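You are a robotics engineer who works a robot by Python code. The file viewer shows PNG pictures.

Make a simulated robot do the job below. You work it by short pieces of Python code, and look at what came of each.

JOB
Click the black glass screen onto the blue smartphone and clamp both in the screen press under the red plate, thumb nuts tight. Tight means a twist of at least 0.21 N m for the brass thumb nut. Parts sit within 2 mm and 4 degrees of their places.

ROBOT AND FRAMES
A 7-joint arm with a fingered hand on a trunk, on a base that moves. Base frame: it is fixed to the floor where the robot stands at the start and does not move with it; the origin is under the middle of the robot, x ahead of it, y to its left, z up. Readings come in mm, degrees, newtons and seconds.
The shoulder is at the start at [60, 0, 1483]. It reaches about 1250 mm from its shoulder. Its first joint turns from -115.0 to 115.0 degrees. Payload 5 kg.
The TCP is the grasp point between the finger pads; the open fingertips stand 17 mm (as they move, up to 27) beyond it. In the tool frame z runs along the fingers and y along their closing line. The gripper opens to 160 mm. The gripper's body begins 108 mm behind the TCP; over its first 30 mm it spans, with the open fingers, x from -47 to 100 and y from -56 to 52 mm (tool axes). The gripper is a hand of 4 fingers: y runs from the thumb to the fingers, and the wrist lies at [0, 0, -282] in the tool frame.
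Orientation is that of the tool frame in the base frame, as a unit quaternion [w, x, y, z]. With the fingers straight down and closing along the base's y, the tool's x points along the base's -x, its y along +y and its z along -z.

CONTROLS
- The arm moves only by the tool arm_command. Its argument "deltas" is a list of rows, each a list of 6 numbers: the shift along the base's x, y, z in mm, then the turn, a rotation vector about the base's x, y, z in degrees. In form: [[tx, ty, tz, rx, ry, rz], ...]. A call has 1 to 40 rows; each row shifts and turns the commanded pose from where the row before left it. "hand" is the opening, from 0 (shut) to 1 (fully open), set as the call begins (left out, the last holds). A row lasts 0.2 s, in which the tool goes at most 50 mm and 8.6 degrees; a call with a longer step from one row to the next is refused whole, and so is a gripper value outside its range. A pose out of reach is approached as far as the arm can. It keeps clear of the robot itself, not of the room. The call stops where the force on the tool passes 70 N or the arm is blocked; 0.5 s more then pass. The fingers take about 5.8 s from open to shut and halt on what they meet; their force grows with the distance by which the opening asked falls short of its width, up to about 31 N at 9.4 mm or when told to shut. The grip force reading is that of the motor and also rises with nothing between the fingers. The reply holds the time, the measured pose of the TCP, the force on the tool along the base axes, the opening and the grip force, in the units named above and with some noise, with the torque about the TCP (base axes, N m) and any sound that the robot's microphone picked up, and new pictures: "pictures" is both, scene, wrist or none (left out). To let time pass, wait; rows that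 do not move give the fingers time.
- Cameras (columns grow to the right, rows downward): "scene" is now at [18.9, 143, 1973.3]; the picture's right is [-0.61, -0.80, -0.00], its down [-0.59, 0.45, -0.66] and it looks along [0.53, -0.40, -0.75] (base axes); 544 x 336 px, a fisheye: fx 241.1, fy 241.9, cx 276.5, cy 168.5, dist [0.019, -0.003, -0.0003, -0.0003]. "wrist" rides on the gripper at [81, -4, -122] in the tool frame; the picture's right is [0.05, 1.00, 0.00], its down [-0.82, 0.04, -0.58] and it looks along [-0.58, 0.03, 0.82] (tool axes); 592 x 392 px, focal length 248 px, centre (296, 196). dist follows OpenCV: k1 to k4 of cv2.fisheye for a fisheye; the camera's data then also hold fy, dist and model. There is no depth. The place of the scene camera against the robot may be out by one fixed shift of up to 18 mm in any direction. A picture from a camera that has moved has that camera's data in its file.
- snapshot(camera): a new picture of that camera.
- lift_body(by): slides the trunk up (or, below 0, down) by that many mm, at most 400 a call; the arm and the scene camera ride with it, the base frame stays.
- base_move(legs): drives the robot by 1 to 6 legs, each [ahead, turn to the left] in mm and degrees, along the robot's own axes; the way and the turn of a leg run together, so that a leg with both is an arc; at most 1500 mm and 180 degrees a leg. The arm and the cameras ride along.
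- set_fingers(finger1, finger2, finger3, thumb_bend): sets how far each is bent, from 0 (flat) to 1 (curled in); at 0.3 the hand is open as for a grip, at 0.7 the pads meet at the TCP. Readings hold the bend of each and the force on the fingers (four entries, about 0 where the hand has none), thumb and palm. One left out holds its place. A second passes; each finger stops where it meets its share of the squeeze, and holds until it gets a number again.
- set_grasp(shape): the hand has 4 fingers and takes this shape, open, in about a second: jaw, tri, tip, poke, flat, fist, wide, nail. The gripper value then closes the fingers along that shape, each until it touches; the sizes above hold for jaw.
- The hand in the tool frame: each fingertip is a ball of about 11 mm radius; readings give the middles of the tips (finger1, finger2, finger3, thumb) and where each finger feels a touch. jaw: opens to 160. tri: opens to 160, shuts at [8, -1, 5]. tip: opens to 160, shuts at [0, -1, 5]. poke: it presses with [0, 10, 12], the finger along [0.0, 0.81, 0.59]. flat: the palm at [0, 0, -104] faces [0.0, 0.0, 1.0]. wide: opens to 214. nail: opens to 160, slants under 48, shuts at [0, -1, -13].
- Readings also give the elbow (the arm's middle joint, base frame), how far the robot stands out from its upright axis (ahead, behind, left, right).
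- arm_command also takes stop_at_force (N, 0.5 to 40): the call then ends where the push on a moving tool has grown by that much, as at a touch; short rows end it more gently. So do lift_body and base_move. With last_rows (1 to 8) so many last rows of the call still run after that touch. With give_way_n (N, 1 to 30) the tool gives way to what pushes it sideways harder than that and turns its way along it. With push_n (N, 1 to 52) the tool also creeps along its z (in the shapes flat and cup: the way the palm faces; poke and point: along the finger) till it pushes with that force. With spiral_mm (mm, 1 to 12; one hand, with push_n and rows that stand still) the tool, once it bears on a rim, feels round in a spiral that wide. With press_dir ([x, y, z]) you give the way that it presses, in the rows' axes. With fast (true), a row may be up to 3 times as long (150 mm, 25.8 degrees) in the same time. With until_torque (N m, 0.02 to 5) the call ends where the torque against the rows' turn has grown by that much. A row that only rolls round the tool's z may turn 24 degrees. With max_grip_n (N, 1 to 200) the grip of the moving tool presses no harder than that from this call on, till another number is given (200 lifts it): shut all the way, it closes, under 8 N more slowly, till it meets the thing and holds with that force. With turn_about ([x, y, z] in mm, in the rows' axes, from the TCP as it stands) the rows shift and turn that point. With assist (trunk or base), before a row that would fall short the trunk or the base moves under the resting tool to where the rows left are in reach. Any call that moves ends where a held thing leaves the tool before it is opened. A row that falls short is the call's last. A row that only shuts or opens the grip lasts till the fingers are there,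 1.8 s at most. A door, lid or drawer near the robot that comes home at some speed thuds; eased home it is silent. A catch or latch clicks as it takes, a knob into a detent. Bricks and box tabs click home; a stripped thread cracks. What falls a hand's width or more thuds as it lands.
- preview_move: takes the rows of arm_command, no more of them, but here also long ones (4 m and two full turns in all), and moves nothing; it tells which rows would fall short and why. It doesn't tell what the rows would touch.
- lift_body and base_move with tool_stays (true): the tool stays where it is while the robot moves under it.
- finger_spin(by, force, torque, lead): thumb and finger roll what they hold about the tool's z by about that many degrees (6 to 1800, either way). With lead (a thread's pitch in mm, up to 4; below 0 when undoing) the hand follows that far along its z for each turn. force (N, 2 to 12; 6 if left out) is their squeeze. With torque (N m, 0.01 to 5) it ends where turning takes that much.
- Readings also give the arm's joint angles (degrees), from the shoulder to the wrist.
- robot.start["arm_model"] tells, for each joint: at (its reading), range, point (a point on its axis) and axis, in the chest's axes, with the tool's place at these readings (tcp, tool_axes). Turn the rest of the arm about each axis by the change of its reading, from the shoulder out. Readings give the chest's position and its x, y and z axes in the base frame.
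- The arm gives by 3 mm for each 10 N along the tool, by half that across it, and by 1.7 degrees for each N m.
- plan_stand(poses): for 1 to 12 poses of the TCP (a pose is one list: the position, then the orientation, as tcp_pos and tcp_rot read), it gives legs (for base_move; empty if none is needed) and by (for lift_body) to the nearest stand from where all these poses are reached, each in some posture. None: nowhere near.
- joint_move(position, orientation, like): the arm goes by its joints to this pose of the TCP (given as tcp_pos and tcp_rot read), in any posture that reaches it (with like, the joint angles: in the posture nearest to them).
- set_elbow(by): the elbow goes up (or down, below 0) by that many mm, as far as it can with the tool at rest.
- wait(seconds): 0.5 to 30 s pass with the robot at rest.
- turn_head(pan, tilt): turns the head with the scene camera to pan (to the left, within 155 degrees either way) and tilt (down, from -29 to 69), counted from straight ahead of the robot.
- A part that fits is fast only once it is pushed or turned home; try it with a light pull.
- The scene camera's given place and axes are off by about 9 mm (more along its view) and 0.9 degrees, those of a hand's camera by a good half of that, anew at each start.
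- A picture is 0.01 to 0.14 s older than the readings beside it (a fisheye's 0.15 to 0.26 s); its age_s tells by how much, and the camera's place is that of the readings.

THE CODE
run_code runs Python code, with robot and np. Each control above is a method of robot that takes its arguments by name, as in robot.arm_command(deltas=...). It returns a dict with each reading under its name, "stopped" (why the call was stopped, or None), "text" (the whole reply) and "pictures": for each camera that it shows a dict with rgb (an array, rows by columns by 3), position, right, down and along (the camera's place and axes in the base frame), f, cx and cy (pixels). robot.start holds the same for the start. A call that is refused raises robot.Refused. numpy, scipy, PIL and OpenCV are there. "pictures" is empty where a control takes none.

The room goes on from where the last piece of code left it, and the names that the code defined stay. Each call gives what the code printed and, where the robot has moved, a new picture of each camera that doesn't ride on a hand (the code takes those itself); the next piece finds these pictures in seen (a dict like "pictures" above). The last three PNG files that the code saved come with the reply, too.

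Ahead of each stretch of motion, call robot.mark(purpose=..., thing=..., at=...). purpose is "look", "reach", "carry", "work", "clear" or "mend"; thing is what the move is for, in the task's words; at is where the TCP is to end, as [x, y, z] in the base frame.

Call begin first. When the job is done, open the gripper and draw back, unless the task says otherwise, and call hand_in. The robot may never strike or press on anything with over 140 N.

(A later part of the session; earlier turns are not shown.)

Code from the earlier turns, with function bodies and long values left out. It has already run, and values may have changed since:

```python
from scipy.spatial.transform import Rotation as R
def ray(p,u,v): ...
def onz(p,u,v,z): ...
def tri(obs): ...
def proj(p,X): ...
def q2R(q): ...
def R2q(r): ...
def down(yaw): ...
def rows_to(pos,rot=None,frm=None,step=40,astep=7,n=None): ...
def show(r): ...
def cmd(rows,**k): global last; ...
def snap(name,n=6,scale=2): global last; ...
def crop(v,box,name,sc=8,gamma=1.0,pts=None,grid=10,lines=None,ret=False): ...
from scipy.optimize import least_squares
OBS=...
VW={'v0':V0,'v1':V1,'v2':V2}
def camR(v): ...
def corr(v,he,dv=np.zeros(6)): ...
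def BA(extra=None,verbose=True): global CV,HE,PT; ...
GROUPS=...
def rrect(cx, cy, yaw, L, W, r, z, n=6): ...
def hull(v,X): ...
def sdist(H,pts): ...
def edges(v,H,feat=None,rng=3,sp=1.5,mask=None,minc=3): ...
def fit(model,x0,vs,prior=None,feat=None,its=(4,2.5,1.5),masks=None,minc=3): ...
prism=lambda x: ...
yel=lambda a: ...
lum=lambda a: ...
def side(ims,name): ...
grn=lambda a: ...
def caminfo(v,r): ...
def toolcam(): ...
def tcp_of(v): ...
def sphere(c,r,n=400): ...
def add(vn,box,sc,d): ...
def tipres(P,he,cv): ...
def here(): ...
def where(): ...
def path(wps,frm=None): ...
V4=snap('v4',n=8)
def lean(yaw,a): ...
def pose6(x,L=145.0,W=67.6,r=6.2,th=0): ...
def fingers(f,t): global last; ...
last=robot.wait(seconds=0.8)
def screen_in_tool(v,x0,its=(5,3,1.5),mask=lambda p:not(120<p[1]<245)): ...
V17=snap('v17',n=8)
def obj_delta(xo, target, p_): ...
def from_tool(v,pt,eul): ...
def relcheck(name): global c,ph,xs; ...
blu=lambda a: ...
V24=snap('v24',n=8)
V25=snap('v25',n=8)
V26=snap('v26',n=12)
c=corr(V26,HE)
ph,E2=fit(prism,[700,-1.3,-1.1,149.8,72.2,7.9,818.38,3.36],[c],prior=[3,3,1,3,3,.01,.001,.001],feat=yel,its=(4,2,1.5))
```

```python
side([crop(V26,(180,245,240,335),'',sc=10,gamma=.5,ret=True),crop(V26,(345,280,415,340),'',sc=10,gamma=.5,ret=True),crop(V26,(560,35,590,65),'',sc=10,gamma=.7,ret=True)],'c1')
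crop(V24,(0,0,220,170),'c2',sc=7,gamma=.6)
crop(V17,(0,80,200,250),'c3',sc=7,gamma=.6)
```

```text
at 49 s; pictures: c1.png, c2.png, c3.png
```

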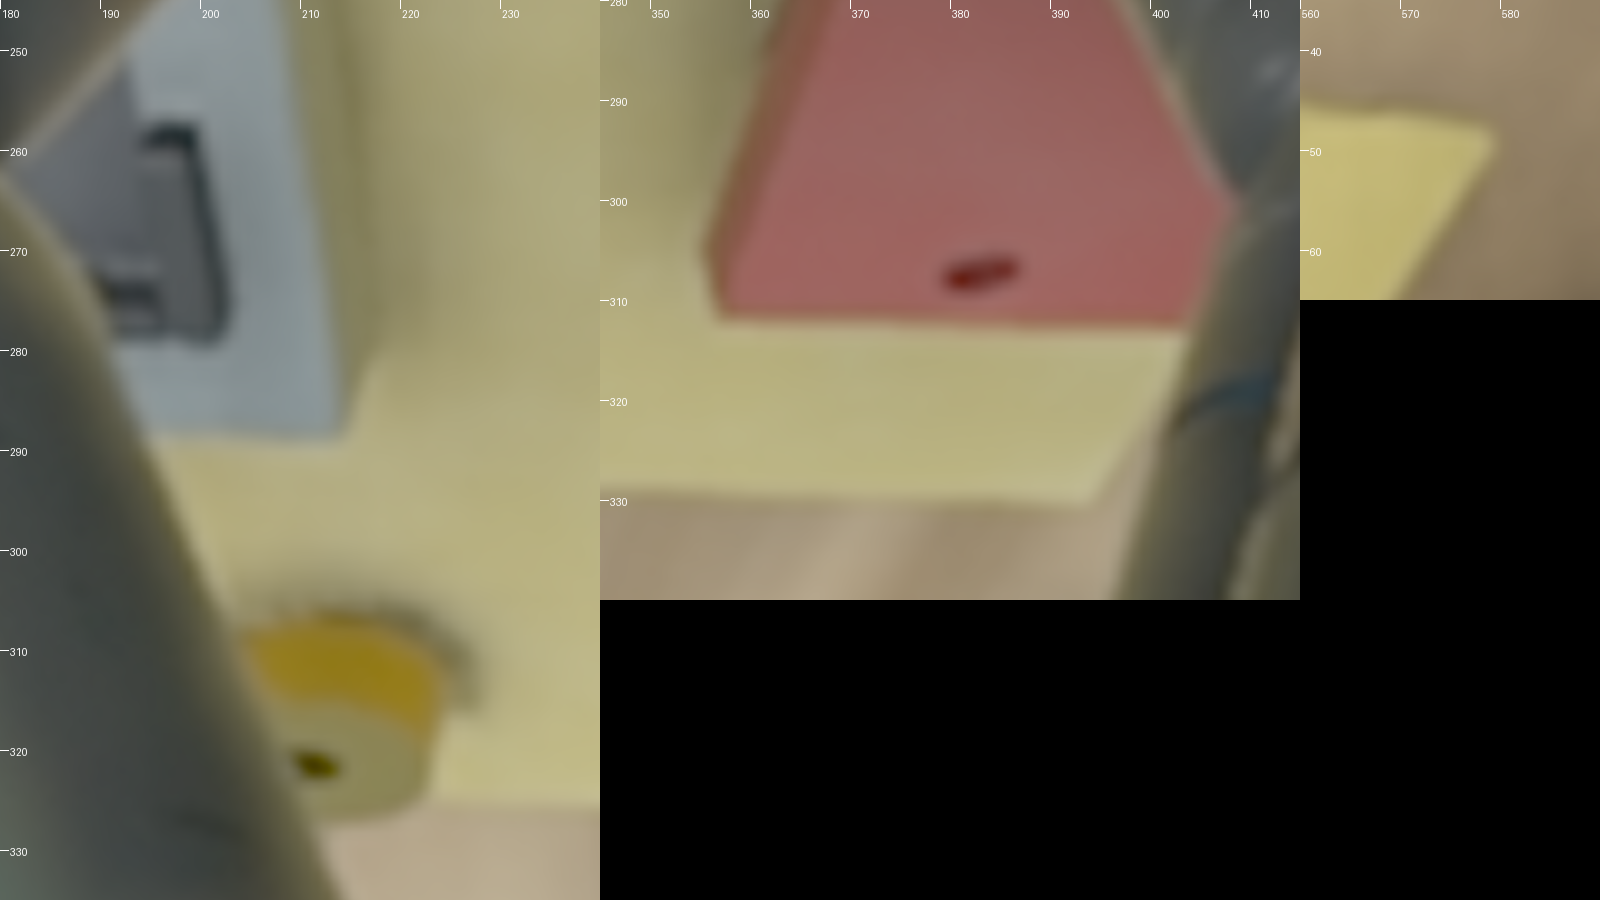

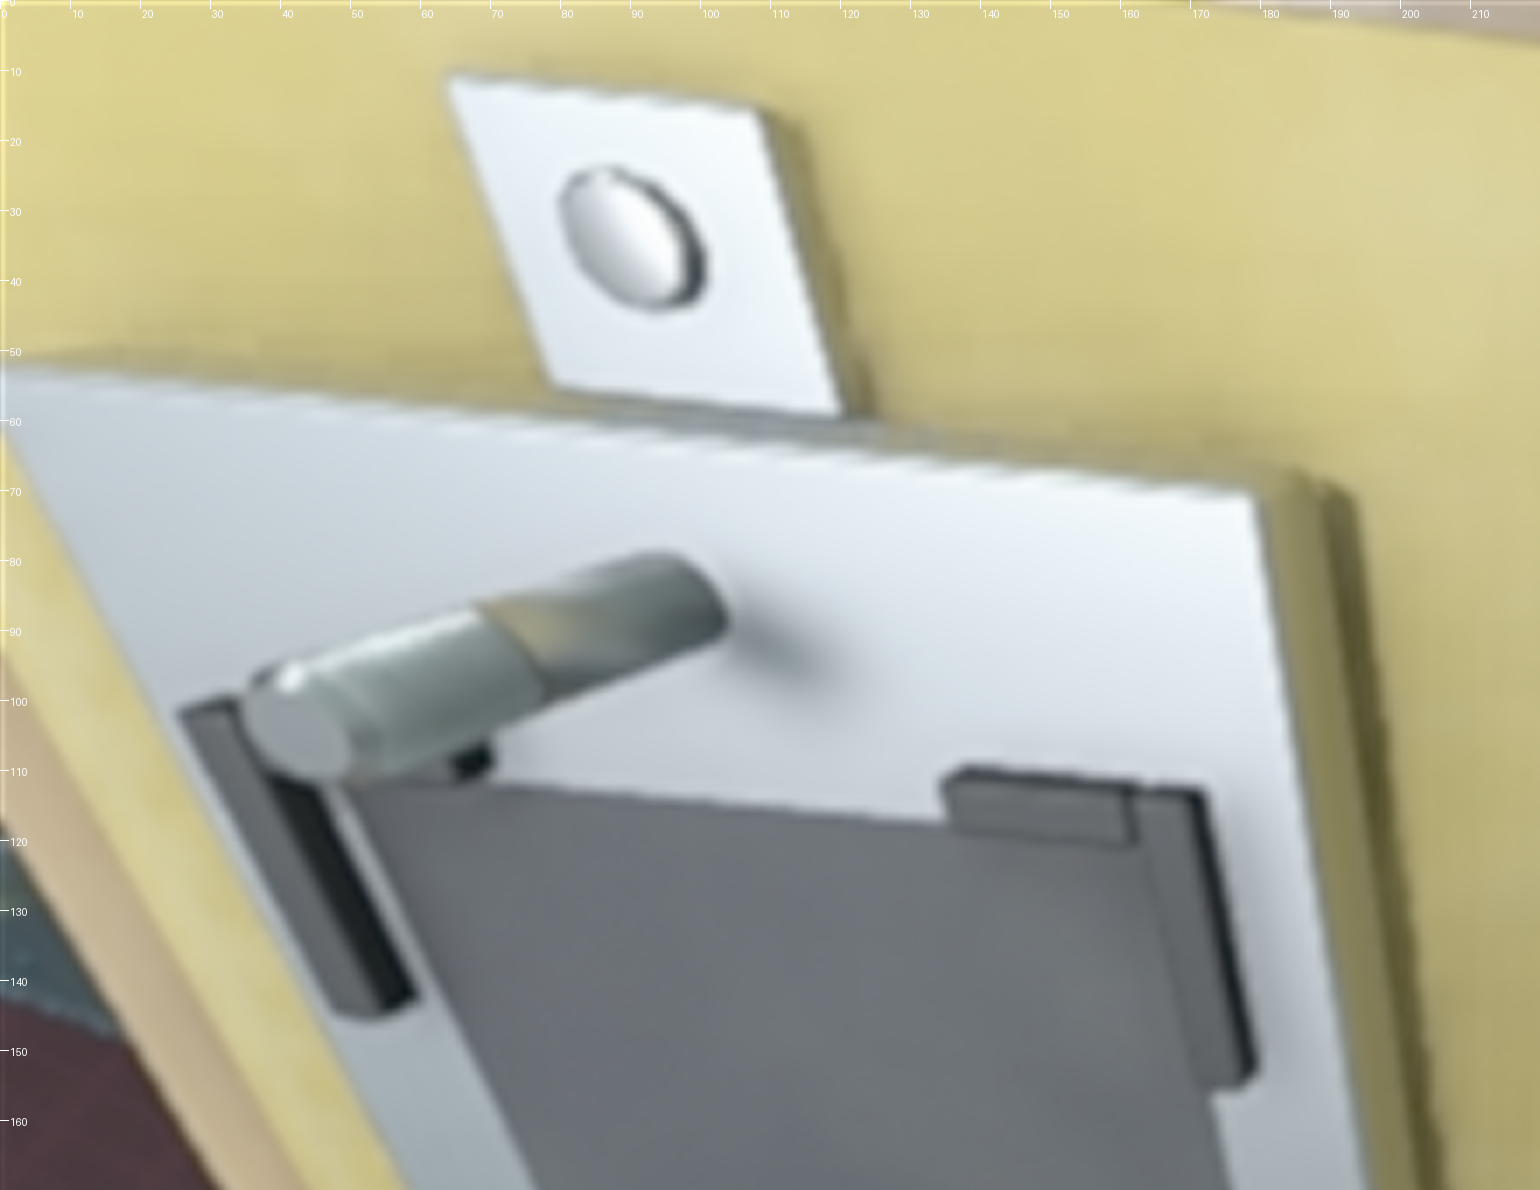

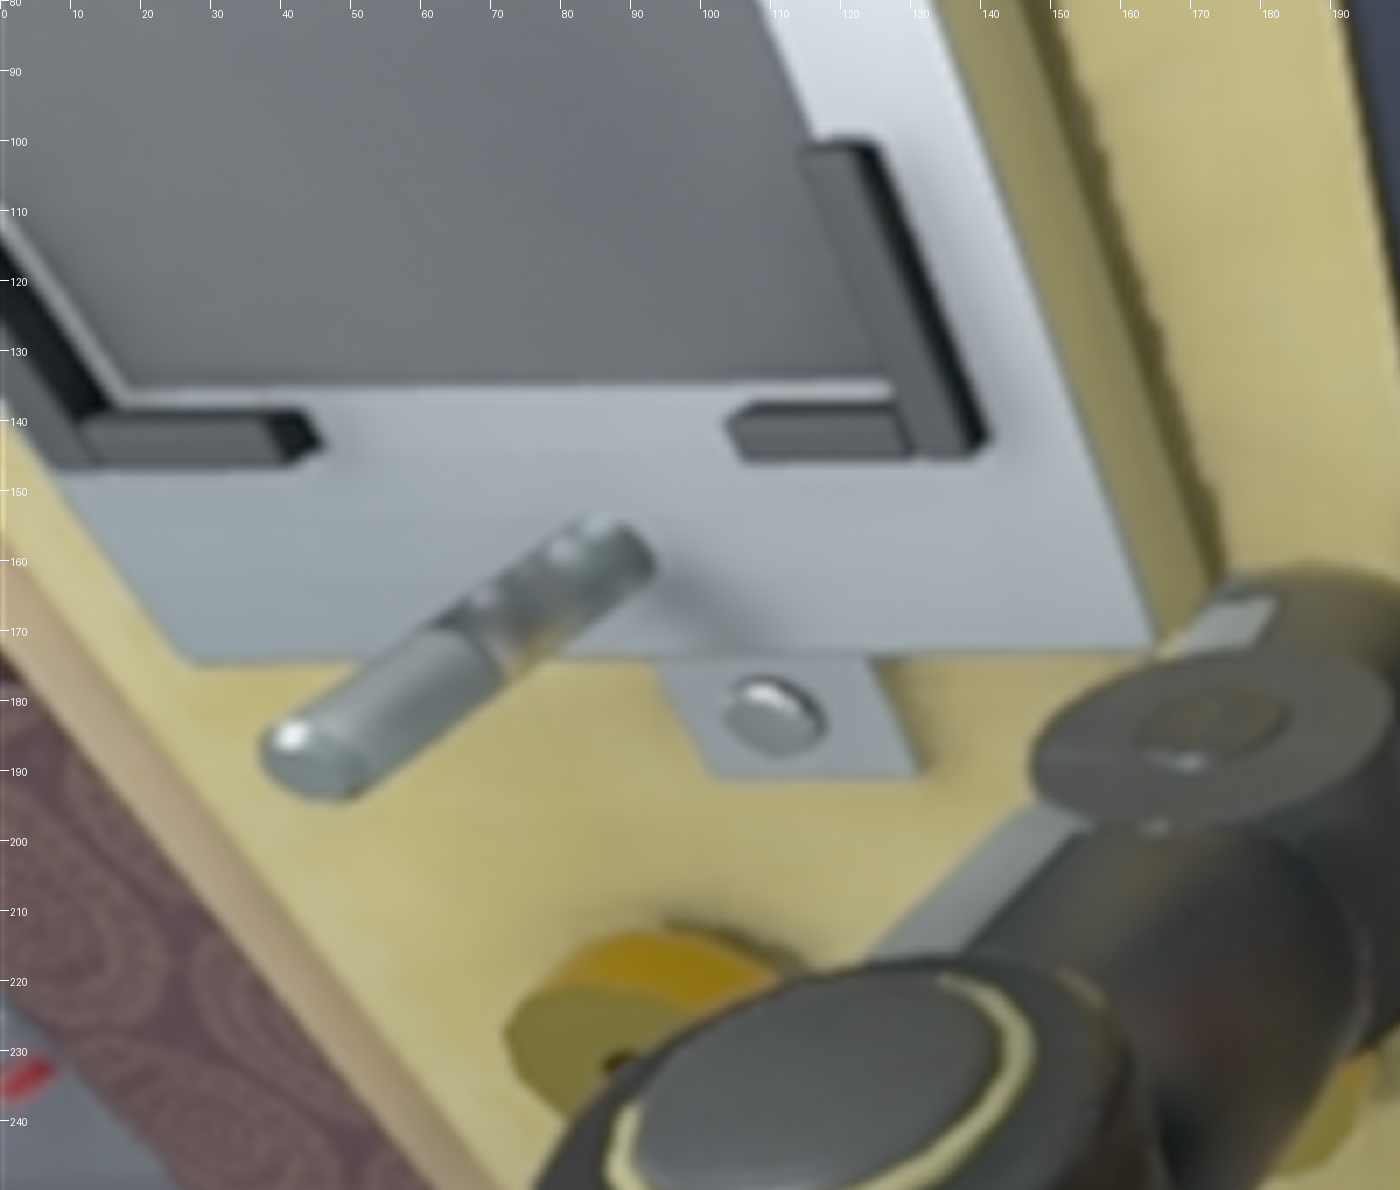

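```python
VW.update(v4=V4,v17=V17,v24=V24,v26=V26)
add('v26',(0,0),7,dict(tabNL=(421,63),tabFL=(746,102),prFL=(1255,492),gNL=(147,718),gFL=(1181,808),studL=(275,741),giFL=(1135,855)))
add('v26',(180,245),10,dict(prFR=(345,440),nutB=(316,766),gFR=(218,347)))
add('v26',(345-60,280),10,dict(holeR=(981,274),matFR=(1088,506)))
add('v26',(560-130,35),10,dict(matFL=(1500,132)))
add('v24',(0,0),7,dict(tabNL=(443,71),tabFL=(759,108),prFL=(1255,491),gNL=(176,711),gFL=(1186,802),studL=(298,730),giFL=(1139,848)))
add('v2',(135,15),10,dict(tabNL=(408,72),tabFL=(629,80),prNL=(77,298),prFL=(985,338),gNL=(198,563),studL=(422,508)))
add('v4',(0,60),6,dict(prNR=(130,641),prFR=(1072,623),studR=(196,739),gFR=(876,420),giFR=(809,380),tabFR=(843,758),tabNR=(645,759),padNR=(53,355)))
add('v17',(0,80),7,dict(prNR=(194,666),prFR=(1158,652),studR=(307,773),gFR=(963,459),giFR=(897,421),giNR=(76,428),gNR=(54,472),tabFR=(924,778),tabNR=(715,779),padNR=(126,390)))
add('v17',(180,0),9,dict(scN1=(310,180),scF1=(1215,124)))
PN=['px','py','yaw','zb','Lb','Wb','Lp','Wp','zp','a','b','t','zg','s','zs','Lt','Wt','zt']
PM=np.array([571,-42,-4,818,208,99,148,70,818.7,76,37,4.5,823.5,92,856,256,24,807.])
def press_pts(m):
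    d=dict(zip(PN,m));c_,s_=np.cos(np.radians(d['yaw'])),np.sin(np.radians(d['yaw']))
    f=lambda u,v,z:np.array([d['px']+c_*u-s_*v,d['py']+s_*u+c_*v,z]);P={}
    for e,sy in (('L',1),('R',-1)):
        P['stud'+e]=f(0,sy*d['s'],d['zs'])
        for n,sx in (('N',-1),('F',1)):
            k=n+e
            P['pr'+k]=f(sx*d['Wb']/2,sy*d['Lb']/2,d['zb']);P['pad'+k]=f(sx*d['Wp']/2,sy*d['Lp']/2,d['zp'])
            P['gi'+k]=f(sx*d['b'],sy*d['a'],d['zg']);P['g'+k]=f(sx*(d['b']+d['t']),sy*(d['a']+d['t']),d['zg'])
            P['tab'+k]=f(sx*d['Wt']/2,sy*d['Lt']/2,d['zt'])
    return P
def BA2(verbose=True,tipw=0.4,matz=804.5):
    global HE,PT,CV,PM
    pp=press_pts(PM);names=[n for n in OBS if n not in pp];vn=list(VW)
    X0=np.array([PT[n] if n in PT else tri([(VW[k],*uv) for k,uv in OBS[n].items()])[0] for n in names])
    n1=7+6*len(vn);n2=n1+len(PM)
    def unpack(x): return x[:7],x[7:n1].reshape(-1,6),x[n1:n2],x[n2:].reshape(-1,3)
    byv={k:[n for n in OBS if k in OBS[n]] for k in vn};uv={k:np.array([OBS[n][k] for n in byv[k]]) for k in vn}
    def res(x):
        he,dv,m,X=unpack(x);P=dict(zip(names,X));P.update(press_pts(m))
        r=[he[:3]/4,he[3:6]/0.4,he[6:]/0.5,(dv[:,:3]/0.65).ravel(),(dv[:,3:]/0.08).ravel()]
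        for i,k in enumerate(vn): r.append(((proj(corr(VW[k],he,dv[i]),np.array([P[n] for n in byv[k]]))-uv[k])/0.3).ravel())
        for grp in GROUPS:
            zs=np.array([P[g][2] for g in grp if g in P]);r.append((zs-zs.mean())/0.15)
        r.append(np.array(tipres(P,he,None))*tipw);r.append([(P['matFR'][2]-matz)/0.5])
        return np.concatenate(r)
    s=least_squares(res,np.r_[HE,np.zeros(6*len(vn)),PM,X0.ravel()],loss='soft_l1',f_scale=2)
    he,dv,m,X=unpack(s.x);sh,_,sm,sX=unpack(np.sqrt(np.diag(np.linalg.inv(s.jac.T@s.jac))))
    HE=he;PM=m;PT=dict(zip(names,X));PT.update(press_pts(m));CV={k:corr(VW[k],he,dv[i]) for i,k in enumerate(vn)}
    print('cost',s.cost,'he',he,'sd',sh);print(dict(zip(vn,dv.round(2).tolist())));print({k:(round(a,2),round(b,2)) for k,a,b in zip(PN,m.tolist(),sm.tolist())})
    if verbose:
        for n in OBS: print(n,PT[n],{k:np.round(proj(CV[k],PT[n])[0]-u,1).tolist() for k,u in OBS[n].items()})
HE_old=HE.copy()
BA2()
```

```text
cost 70.17572177562042 he [-4.39 -1.16 -7.96 -0.42 -0.23 -0.15  0.16] sd [0.69 0.73 1.08 0.06 0.09 0.13 0.23]
{'v0': [0.0, 0.31, 0.15, 0.04, 0.0, 0.01], 'v1': [-0.63, 0.18, -0.06, 0.03, 0.09, 0.03], 'v2': [-0.47, -0.02, 0.05, -0.03, 0.05, 0.01], 'v3': [-0.29, -0.5, 0.25, -0.01, -0.04, 0.01], 'v4': [1.05, 0.83, 0.16, 0.0, -0.02, 0.01], 'v17': [0.75, -0.03, -0.25, -0.03, -0.01, -0.02], 'v24': [-0.9, -0.3, 0.79, -0.02, 0.05, -0.03], 'v26': [0.62, -0.39, -0.33, -0.0, -0.06, -0.01]}
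{'px': (571.53, 0.76), 'py': (-42.07, 1.01), 'yaw': (-3.92, 0.14), 'zb': (817.52, 0.72), 'Lb': (209.09, 0.53), 'Wb': (98.66, 0.32), 'Lp': (148.43, 0.49), 'Wp': (69.9, 0.75), 'zp': (818.95, 0.8), 'a': (75.9, 0.2), 'b': (36.74, 0.13), 't': (4.39, 0.08), 'zg': (823.82, 0.71), 's': (91.92, 0.23), 'zs': (856.94, 0.69), 'Lt': (253.15, 0.64), 'Wt': (23.47, 0.14), 'zt': (807.55, 0.73)}
matNR [ 482.71 -243.23  803.98] {'v0': [0.2, 0.1], 'v1': [-0.1, 0.1], 'v2': [0.2, -0.0], 'v3': [-0.1, 0.1]}
matFR [ 840.89 -267.78  804.09] {'v0': [-0.2, -0.0], 'v1': [-0.1, -0.0], 'v2': [-0.2, -0.0], 'v26': [0.3, -0.2]}
matFL [863.66  74.5  803.98] {'v1': [-0.0, -0.3], 'v2': [-0.0, 0.1], 'v26': [0.1, 0.1]}
nutA [ 530.99 -201.52  819.38] {'v1': [-0.1, -0.1], 'v2': [-0.0, 0.0], 'v3': [0.1, -0.1]}
nutB [ 599.94 -213.    819.35] {'v1': [0.2, 0.1], 'v2': [0.3, 0.1], 'v26': [-0.5, -0.0]}
prNR [ 515.17 -143.    817.52] {'v1': [-0.0, 0.0], 'v2': [0.2, -0.0], 'v3': [0.5, -0.1], 'v4': [0.2, 0.3], 'v17': [-0.8, 0.0]}
prFR [ 613.6  -149.74  817.52] {'v1': [-0.1, -0.2], 'v2': [-0.3, -0.1], 'v3': [0.2, 0.3], 'v26': [-0.1, -0.0], 'v4': [0.1, 0.3], 'v17': [0.3, -0.1]}
studR [ 565.25 -133.78  856.94] {'v1': [-0.0, -0.2], 'v2': [-0.6, 1.4], 'v3': [-0.4, 0.4], 'v4': [-0.2, -0.3], 'v17': [-0.3, -0.0]}
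holeR [ 801.42 -184.38  818.15] {'v0': [0.0, -0.2], 'v1': [-0.1, -0.1], 'v2': [0.1, 0.0], 'v26': [0.1, 0.1]}
holeL [808.16  -0.71 818.16] {'v1': [-0.1, -0.0], 'v2': [0.1, -0.0]}
plFR [ 829.31 -196.82  818.15] {'v0': [0.1, 0.1], 'v1': [-0.1, 0.1], 'v2': [0.0, -0.2]}
plFL [836.87   9.88 818.14] {'v1': [-0.0, -0.2], 'v2': [0.1, 0.2]}
orNR [678.84 -34.53 819.76] {'v1': [0.1, 0.1], 'v2': [-0.1, -0.0]}
orFR [718.99 -35.5  819.78] {'v1': [-0.0, 0.2], 'v2': [-0.1, -0.2]}
scN1 [672.62 -62.2  819.45] {'v1': [0.2, 0.2], 'v2': [0.0, -0.4], 'v17': [-0.1, 0.1]}
scF1 [724.66 -63.06 819.44] {'v1': [0.2, 0.2], 'v2': [-0.1, -0.1], 'v17': [-0.1, 0.0]}
scN2 [673.39 -20.74 819.47] {'v1': [-0.1, 0.0], 'v2': [0.1, -0.2]}
scF2 [725.29 -21.39 819.46] {'v1': [-0.0, 0.1], 'v2': [-0.0, -0.1]}
scF3 [725.64  18.84 819.45] {'v1': [0.0, -0.0], 'v2': [-0.0, 0.1]}
gNR [ 525.01 -119.36  823.82] {'v1': [0.1, -0.1], 'v2': [0.3, 0.2], 'v3': [0.2, -0.1], 'v17': [0.3, 0.2]}
gFR [ 607.07 -124.98  823.82] {'v1': [-0.2, 0.1], 'v2': [-0.7, 0.4], 'v3': [-0.4, 0.0], 'v26': [0.0, -0.0], 'v4': [0.1, 0.4], 'v17': [0.3, 0.4]}
boltR [ 563.43 -158.37  810.16] {'v1': [-0.0, 0.0], 'v3': [-0.0, -0.0]}
tabFR [ 574.59 -169.15  807.55] {'v1': [0.3, -0.5], 'v2': [0.2, -0.0], 'v3': [0.1, -0.3], 'v4': [-0.0, -0.3], 'v17': [-0.2, -0.1]}
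padNR [ 531.59 -113.72  818.95] {'v1': [-0.2, 0.4], 'v2': [0.1, -0.0], 'v3': [-0.2, -0.2], 'v4': [-0.2, 0.1], 'v17': [0.4, -0.2]}
tabNL [568.47  85.01 807.55] {'v26': [-0.3, 0.2], 'v24': [-0.1, 0.0], 'v2': [0.2, -0.2]}
tabFL [591.89  83.4  807.55] {'v26': [-0.1, -0.1], 'v24': [0.1, -0.2], 'v2': [0.0, -0.2]}
prFL [627.89  58.85 817.52] {'v26': [-0.0, 0.1], 'v24': [0.1, 0.1], 'v2': [-0.2, -0.1]}
gNL [535.99  40.84 823.82] {'v26': [0.0, 0.1], 'v24': [-0.0, 0.0], 'v2': [-0.3, -0.1]}
gFL [618.05  35.22 823.82] {'v26': [-0.2, 0.1], 'v24': [-0.7, 0.2]}
studL [577.81  49.64 856.94] {'v26': [0.5, -0.5], 'v24': [0.1, -0.1], 'v2': [-0.0, -0.1]}
giFL [613.37  31.13 823.82] {'v26': [0.3, -0.0], 'v24': [0.2, 0.1]}
prNL [529.46  65.6  817.52] {'v2': [0.3, 0.6]}
giFR [ 602.99 -120.3   823.82] {'v4': [0.0, -0.7], 'v17': [0.3, -0.5]}
tabNR [ 551.17 -167.55  807.55] {'v4': [0.1, 0.1], 'v17': [0.2, 0.2]}
giNR [ 529.69 -115.28  823.82] {'v17': [-0.4, -0.1]}
at 49 s; pictures: none, as the robot has not moved
```

```python
SC,E=fit(prism,[688.3,-170,-8,145,67.5,6.2,815,0.01],[CV['v1'],CV['v2'],CV['v3'],CV['v4']],prior=[10,10,5,10,10,3,3,.001],feat=lum,masks=[None,None,None,lambda p:not(120<p[1]<240)],its=(3,2,1.5))
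PH,E=fit(prism,[699.3,-0.8,-1,149.5,72.3,8,820,3.5],[CV['v1'],CV['v2'],CV['v17']],prior=[10,10,5,10,10,3,10,5],feat=yel,masks=[None,None,lambda p:p[1]<47-(p[0]-250)*0.02 and (p[0]>250 or p[1]<43)])
c=CV['v26']
ph,E2=fit(prism,PH,[c],prior=[3,3,1,3,3,.01,.001,.001],feat=yel,its=(4,2,1.5))
scr=lambda x:pose6(x,SC[3],SC[4],SC[5])
xs,E=fit(scr,[ph[0],ph[1],821.5,0,0,ph[2]],[c],prior=[10]*6,feat=lum,its=(1.5,1.2,1.2))
crop(V26,(220,25,400,265),'c1',sc=5,gamma=.6,grid=20,pts=np.vstack([E[0],E2[0]]))
```

```text
fit [ 688.18 -170.4    -7.96  146.49   67.92    6.64  813.82    0.01] sd [0.02 0.06 0.02 0.1  0.05 0.14 0.11 0.  ] rms 0.12 [183, 146, 322, 241]
fit [699.43  -0.78  -0.7  149.1   72.16   7.94 820.09   4.49] sd [0.03 0.03 0.03 0.06 0.09 0.15 0.16 0.39] rms 0.1 [168, 243, 105]
fit [699.65  -1.24  -0.95 149.84  72.21   7.94 820.09   4.49] sd [0.03 0.05 0.03 0.1  0.04 0.01 0.   0.  ] rms 0.2 [399]
fit [699.69  -0.9  822.35   0.89   0.61  -1.57] sd [0.04 0.03 0.1  0.07 0.18 0.04] rms 0.23 [369]
at 49 s; pictures: c1.png
```

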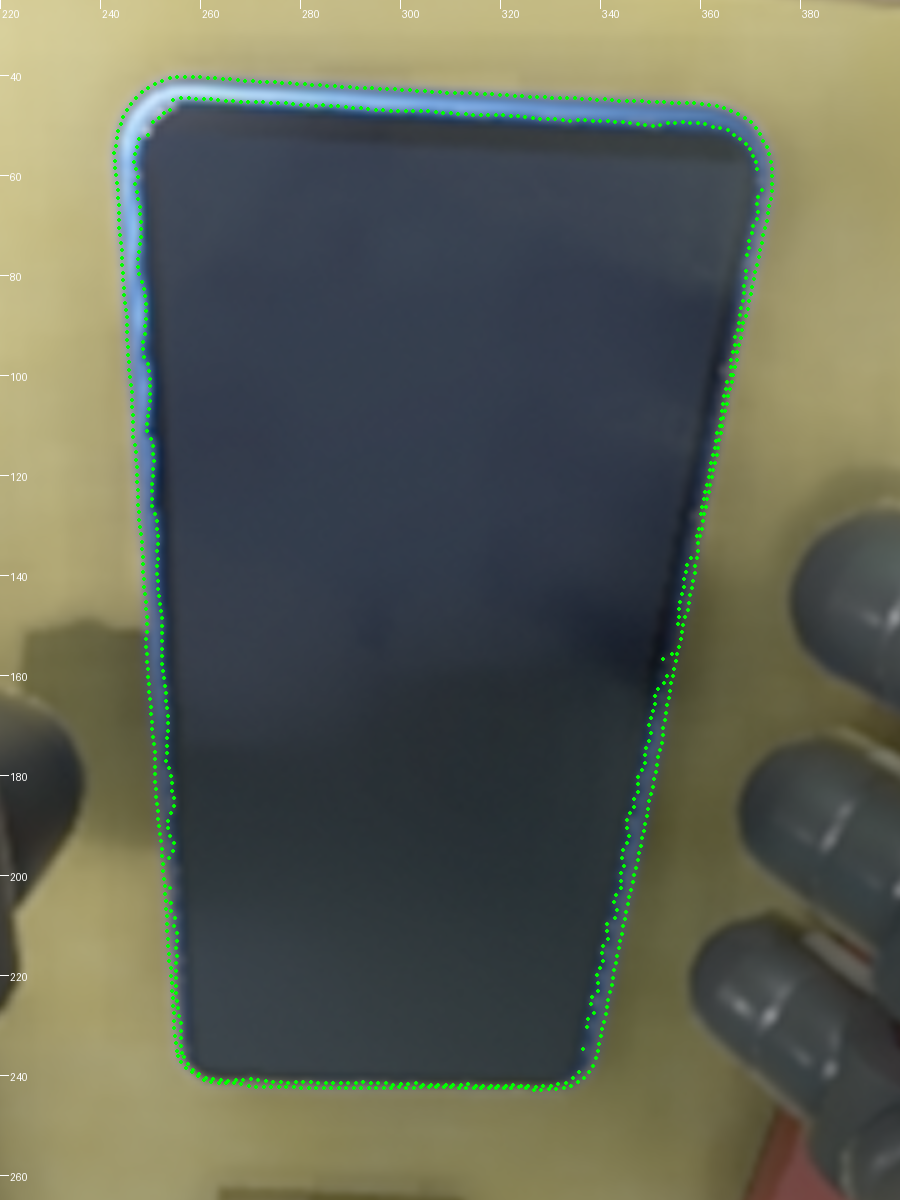

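```python
def tcp_cv(cv):
    # TCP pose from a corrected camera
    M=np.stack([cv['right'],cv['down'],cv['along']],1)@R.from_rotvec(HE[3:6],degrees=True).as_matrix().T
    return tcp_of(dict(position=cv['position']-M@HE[:3],right=M[:,0],down=M[:,1],along=M[:,2]))
cur=tcp_cv(CV['v26']);print(cur[0])
cmd(path([([700.2,-1.0,831],lean(-90.9,-1.3),dict(n=2)),([700.2,-1.0,825.7],None,dict(n=2))],frm=cur));where()
cmd([[0]*6],hand=0,max_grip_n=15);print(last['fingertips']);where()
V27=snap('v27',n=6);V27['rd']=last
```

```text
[699.58  -1.76 845.47]
t 50.0 stop: None pos [701.4, -1.1, 824.2] eul [  1.13   0.17 -91.29] F [-0.9, -0.1, 0.7] T [0.02, 0.04, 0.0] w 84.8 gf 0.0 ff [0.0, 0.0, 0.0, 0.1, 0.1, 0.1]
   extra {"joints allow a turn about the tool's z of": [230.0, -230.0]}
  TCP [700.5   -0.04 825.92] [  1.23  -0.01 -91.32]
t 51.5 stop: None pos [700.9, -1.0, 824.1] eul [  1.21   0.09 -91.3 ] F [0.7, 0.0, -0.4] T [-0.02, -0.02, 0.05] w 67.1 gf 14.3 ff [4.1, 4.0, 4.4, 0.0, 13.1, 0.1]
   extra {'mean force': [-0.1, 0.11, 0.03], 'touch': [[30.2, 35.4, 5.1], [0.0, 34.7, 5.6], [-29.3, 34.7, 6.2], [0.3, -36.8, 5.7]], "joints allow a turn about the tool's z of": [230.0, -230.0]}
[[29.9, 42.8, 6.5], [0.2, 43.6, 5.7], [-29.5, 44.2, 6.4], [-0.9, -47.2, 3.8]]
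  TCP [700.75  -0.81 825.83] [  1.12  -0.09 -91.33]
at 52 s; pictures: scene, v27.png
```

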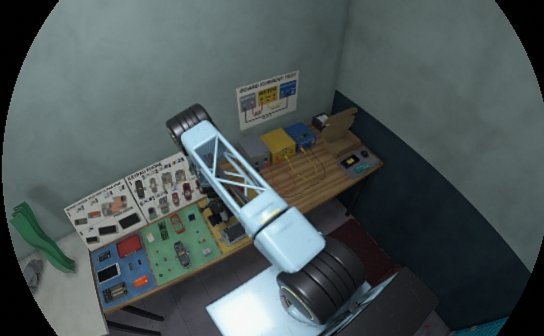

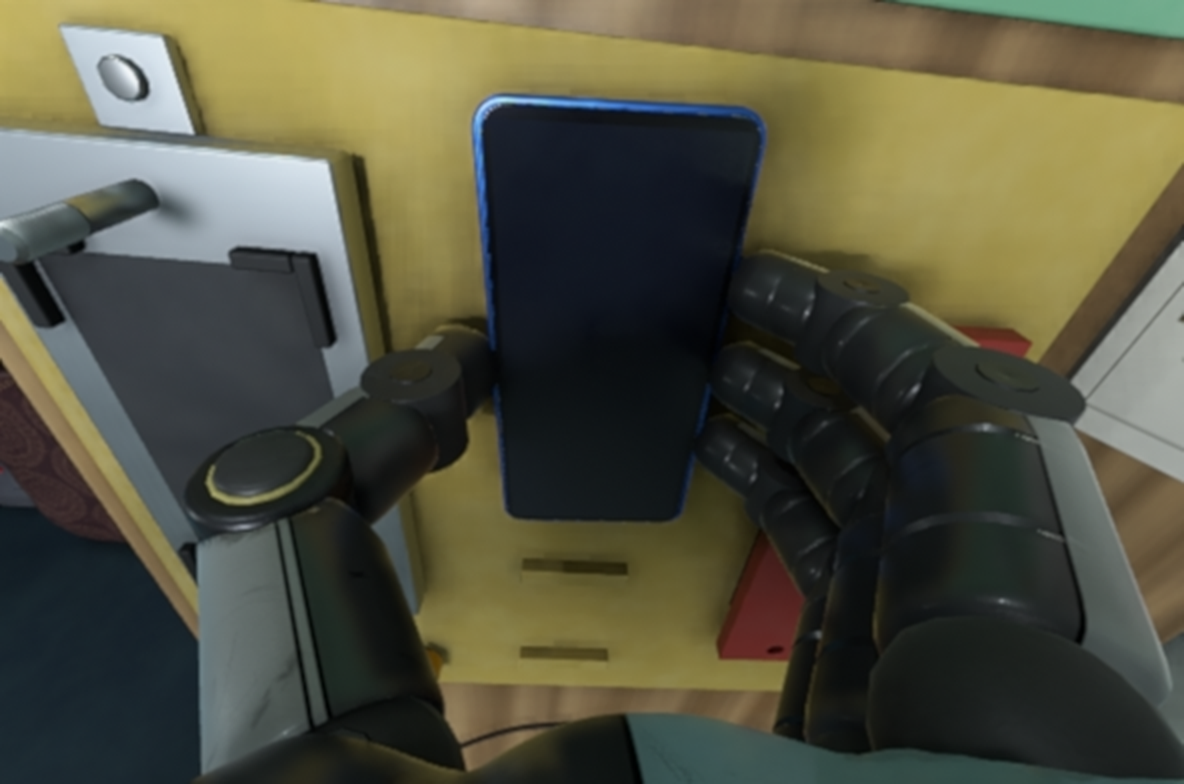

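```python
robot.mark(purpose='carry',thing='blue smartphone with the screen',at=[572.4,-42.1,835])
cur=(np.array([700.8,-0.9,825.0]),here()[1])
cmd(path([([700.8,-0.9,828],None,dict(n=1)),([700.5,-2,836],None,dict(n=1)),([696,-14,846],lean(-91.7,-1.2),dict(n=2)),([672,-39,849],lean(-92.6,-1.2),dict(n=2)),([635,-46.3,848],lean(-93.9,-1.2),dict(n=2)),([578,-42.5,844],None,dict(n=3)),([572.4,-42.1,840],None,dict(n=1))],frm=cur));p_,r_=where()
V28=snap('v28',n=12);V28['rd']=last
crop(V28,(200,0,420,160),'c1',sc=7,gamma=.6)
crop(V28,(220,215,380,320),'c2',sc=9,gamma=.6)
```

```text
t 53.0 stop: stopped in row 6: the held thing left the tool; the commanded pose is now the measured one pos [678.8, -33.0, 849.4] eul [  2.02   0.11 -91.78] F [0.5, -0.3, 0.3] T [0.04, -0.01, -0.03] w 31.3 gf 0.0 ff [0.0, 0.0, 0.0, 0.1, 0.1, 0.1]
   extra {"joints allow a turn about the tool's z of": [230.0, -230.0], 'heard': 'pop', 'stopped in row 6': 'the held thing left the tool; the commanded pose is now the measured one'}
  TCP [678.03 -31.59 849.15] [  1.92   0.11 -91.85]
at 54 s; pictures: scene, v28.png, c1.png, c2.png
```

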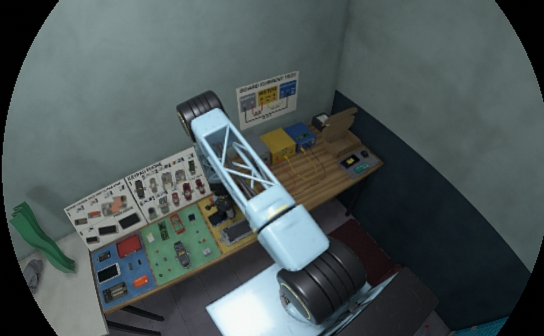

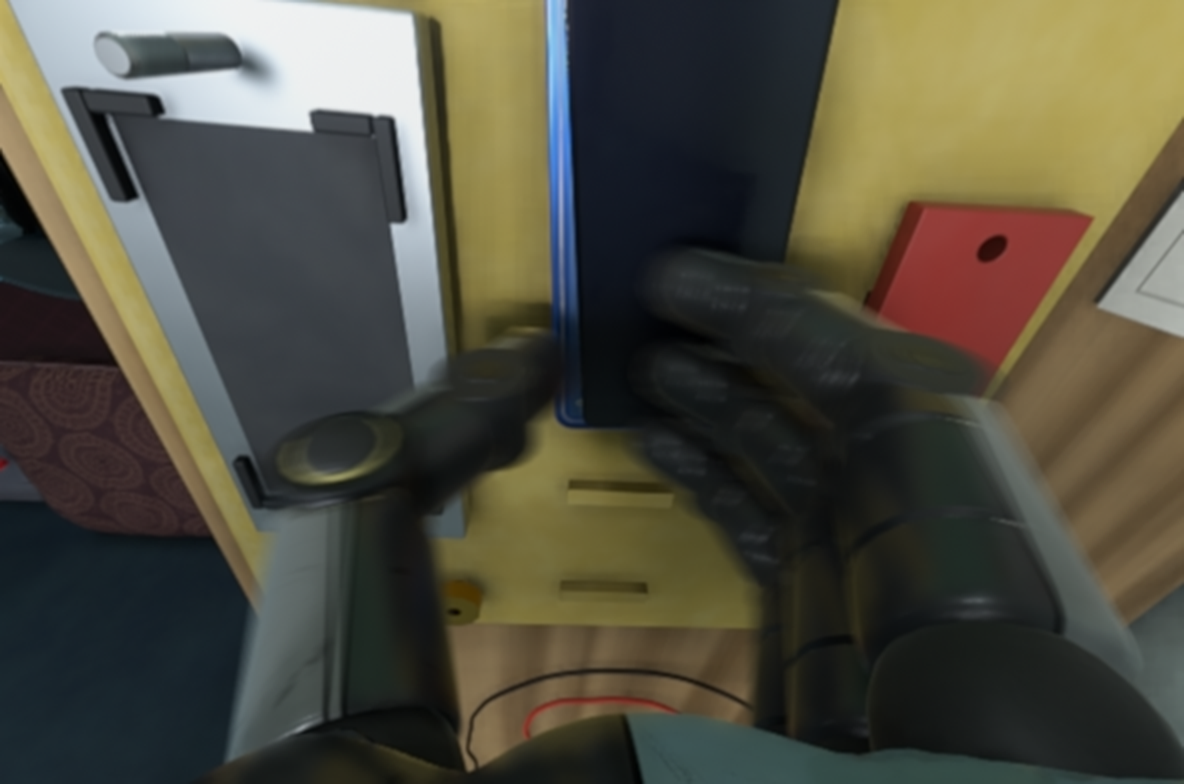

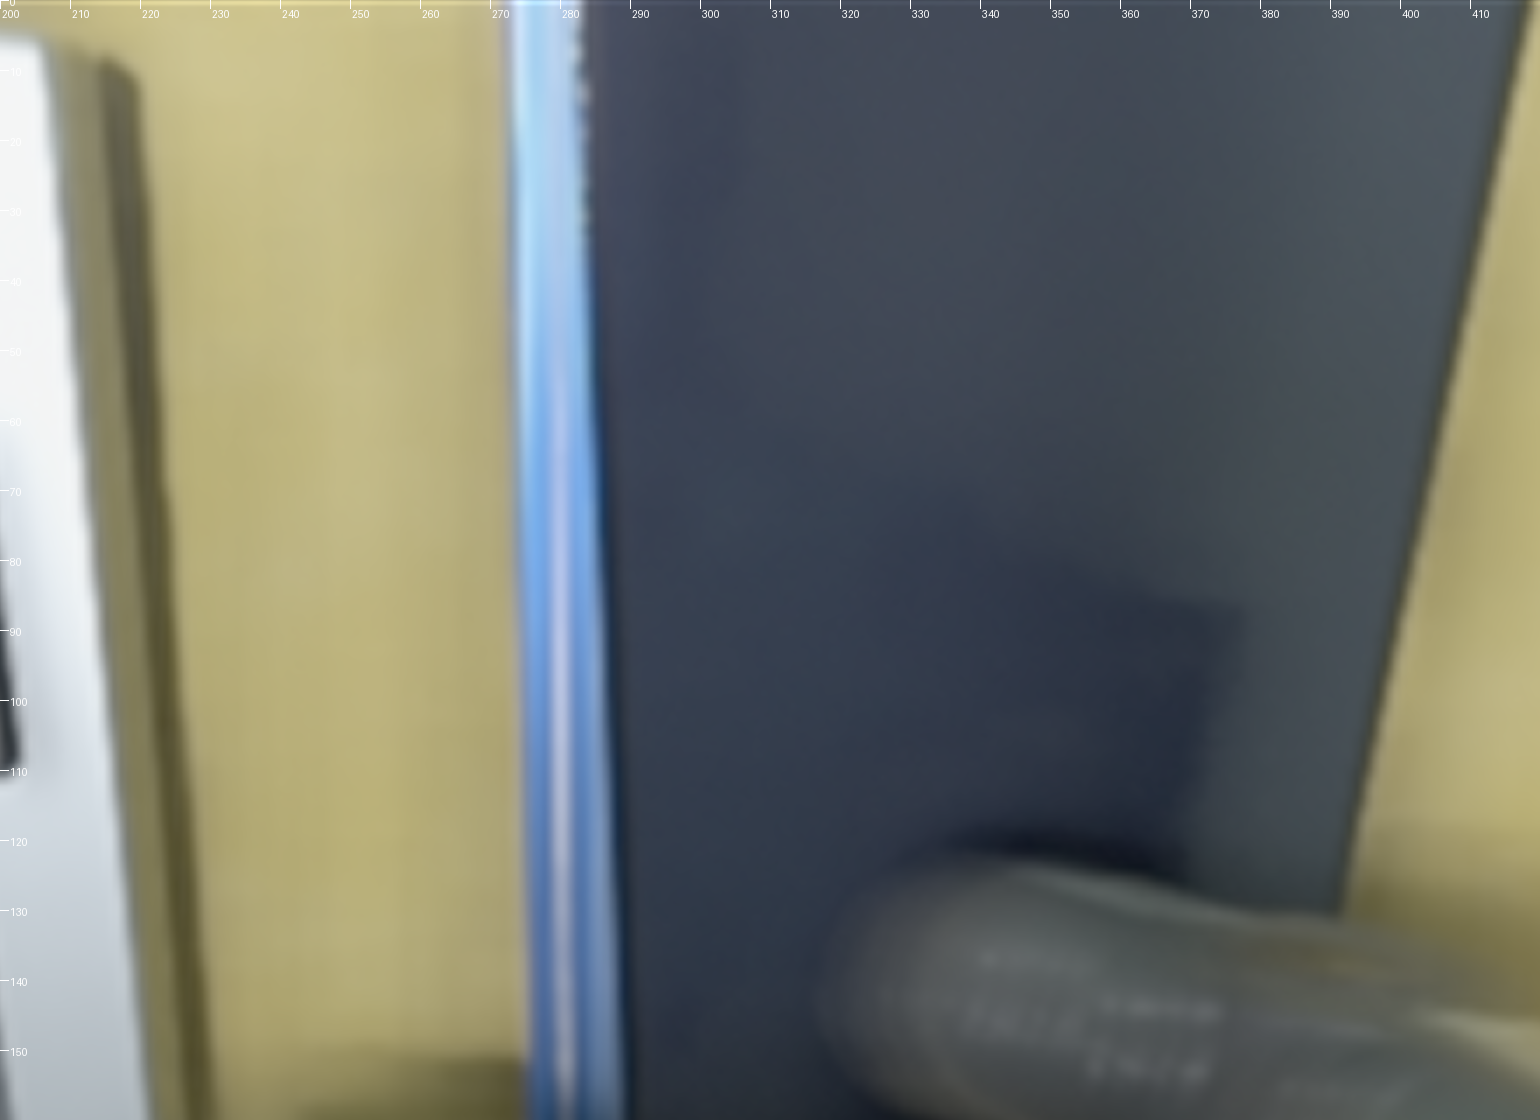

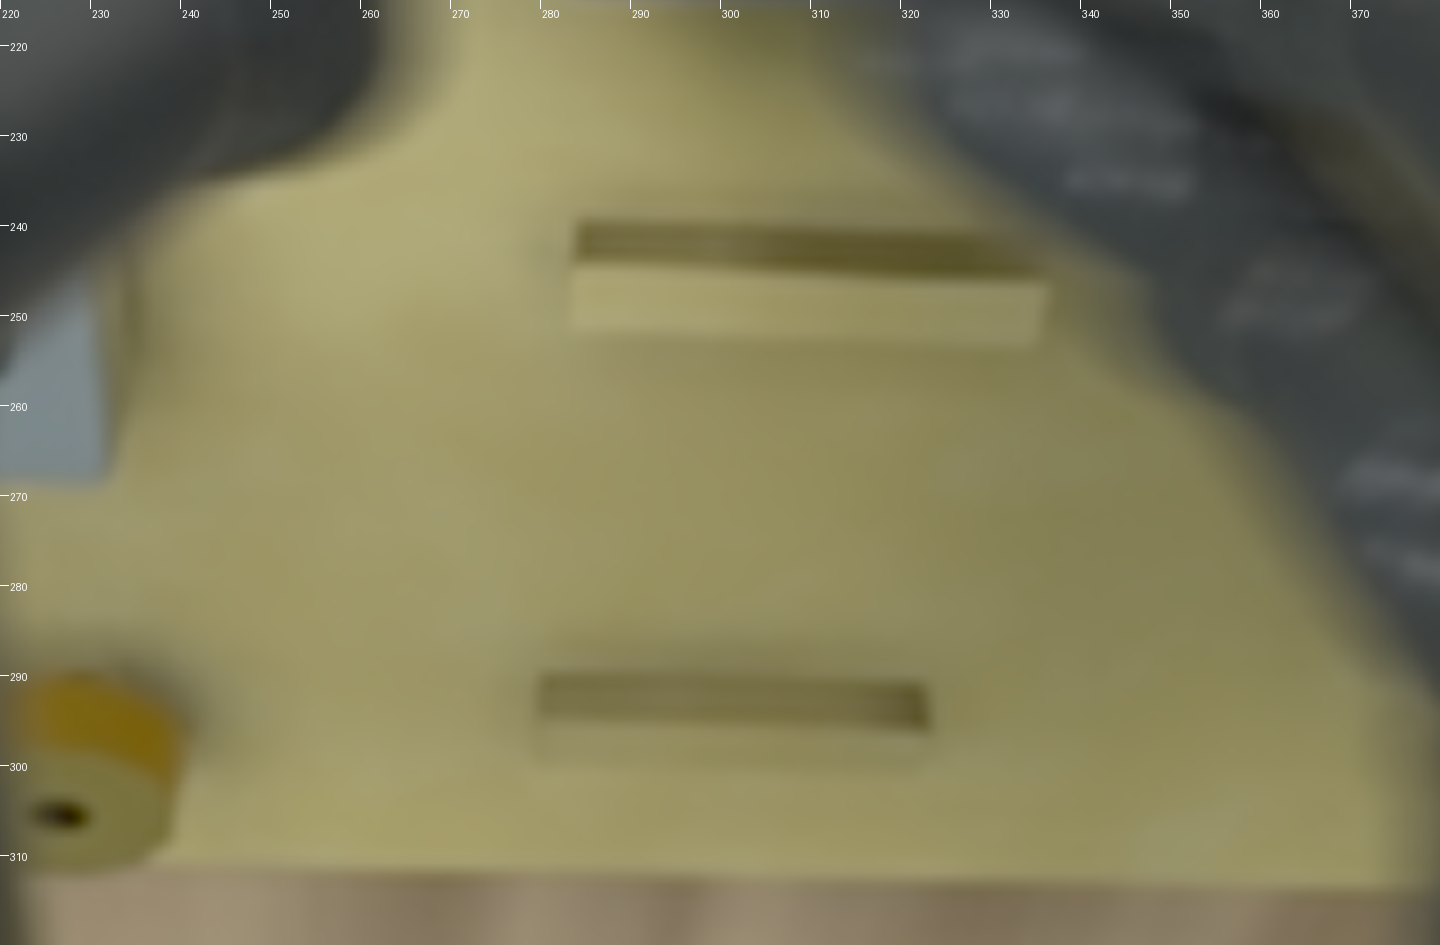

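```python
V29=snap('v29',n=12);V29['rd']=last
c=corr(V29,HE);print(tcp_of(V29)[0])
for u,v_ in ((272.5,10),(274,100),(276.5,190),(290,214)): print('phone',onz(c,u,v_,820))
for u,v_ in ((283,10),(287,100),(291,200),(300,213),(417,5),(392,125)): print('screen',onz(c,u,v_,823))
crop(V29,(240,0,440,240),'c1',sc=5,gamma=.55,grid=20)
ph6=lambda x:pose6(x,149.6,72.2,7.9,4)
for v in (V26,V27):
    x,E=fit(ph6,[699.6,-1,820.1,0,0,-1],[corr(v,HE)],prior=[10]*6,feat=yel,masks=[lambda p:not(120<p[1]<240)],its=(4,2,1.5))
    p_,r_=tcp_of(v);print(r_.inv().apply(x[:3]-p_))
crop(V27,(200,110,400,270),'c2',sc=7,gamma=.5,grid=20)
```

```text
[679.11 -32.74 850.12]
phone [661.5   56.88 820.  ]
phone [660.93  12.68 820.  ]
phone [660.83 -54.13 820.  ]
phone [671.4  -78.18 820.  ]
screen [666.88  56.93 823.  ]
screen [668.89  13.56 823.  ]
screen [672.02 -61.5  823.  ]
screen [679.45 -74.65 823.  ]
screen [734.01  60.33 823.  ]
screen [736.69  -1.13 823.  ]
fit [698.85  -0.68 820.39  -0.24   0.79  -1.11] sd [0.06 0.02 0.08 0.06 0.3  0.07] rms 0.1 [235]
[ 0.71 -0.51 25.39]
fit [699.92  -1.33 819.41  -0.27   0.27  -1.07] sd [0.04 0.02 0.06 0.04 0.21 0.03] rms 0.19 [267]
[-0.53 -0.95  6.4 ]
at 54 s; pictures: v29.png, c1.png, c2.png
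```

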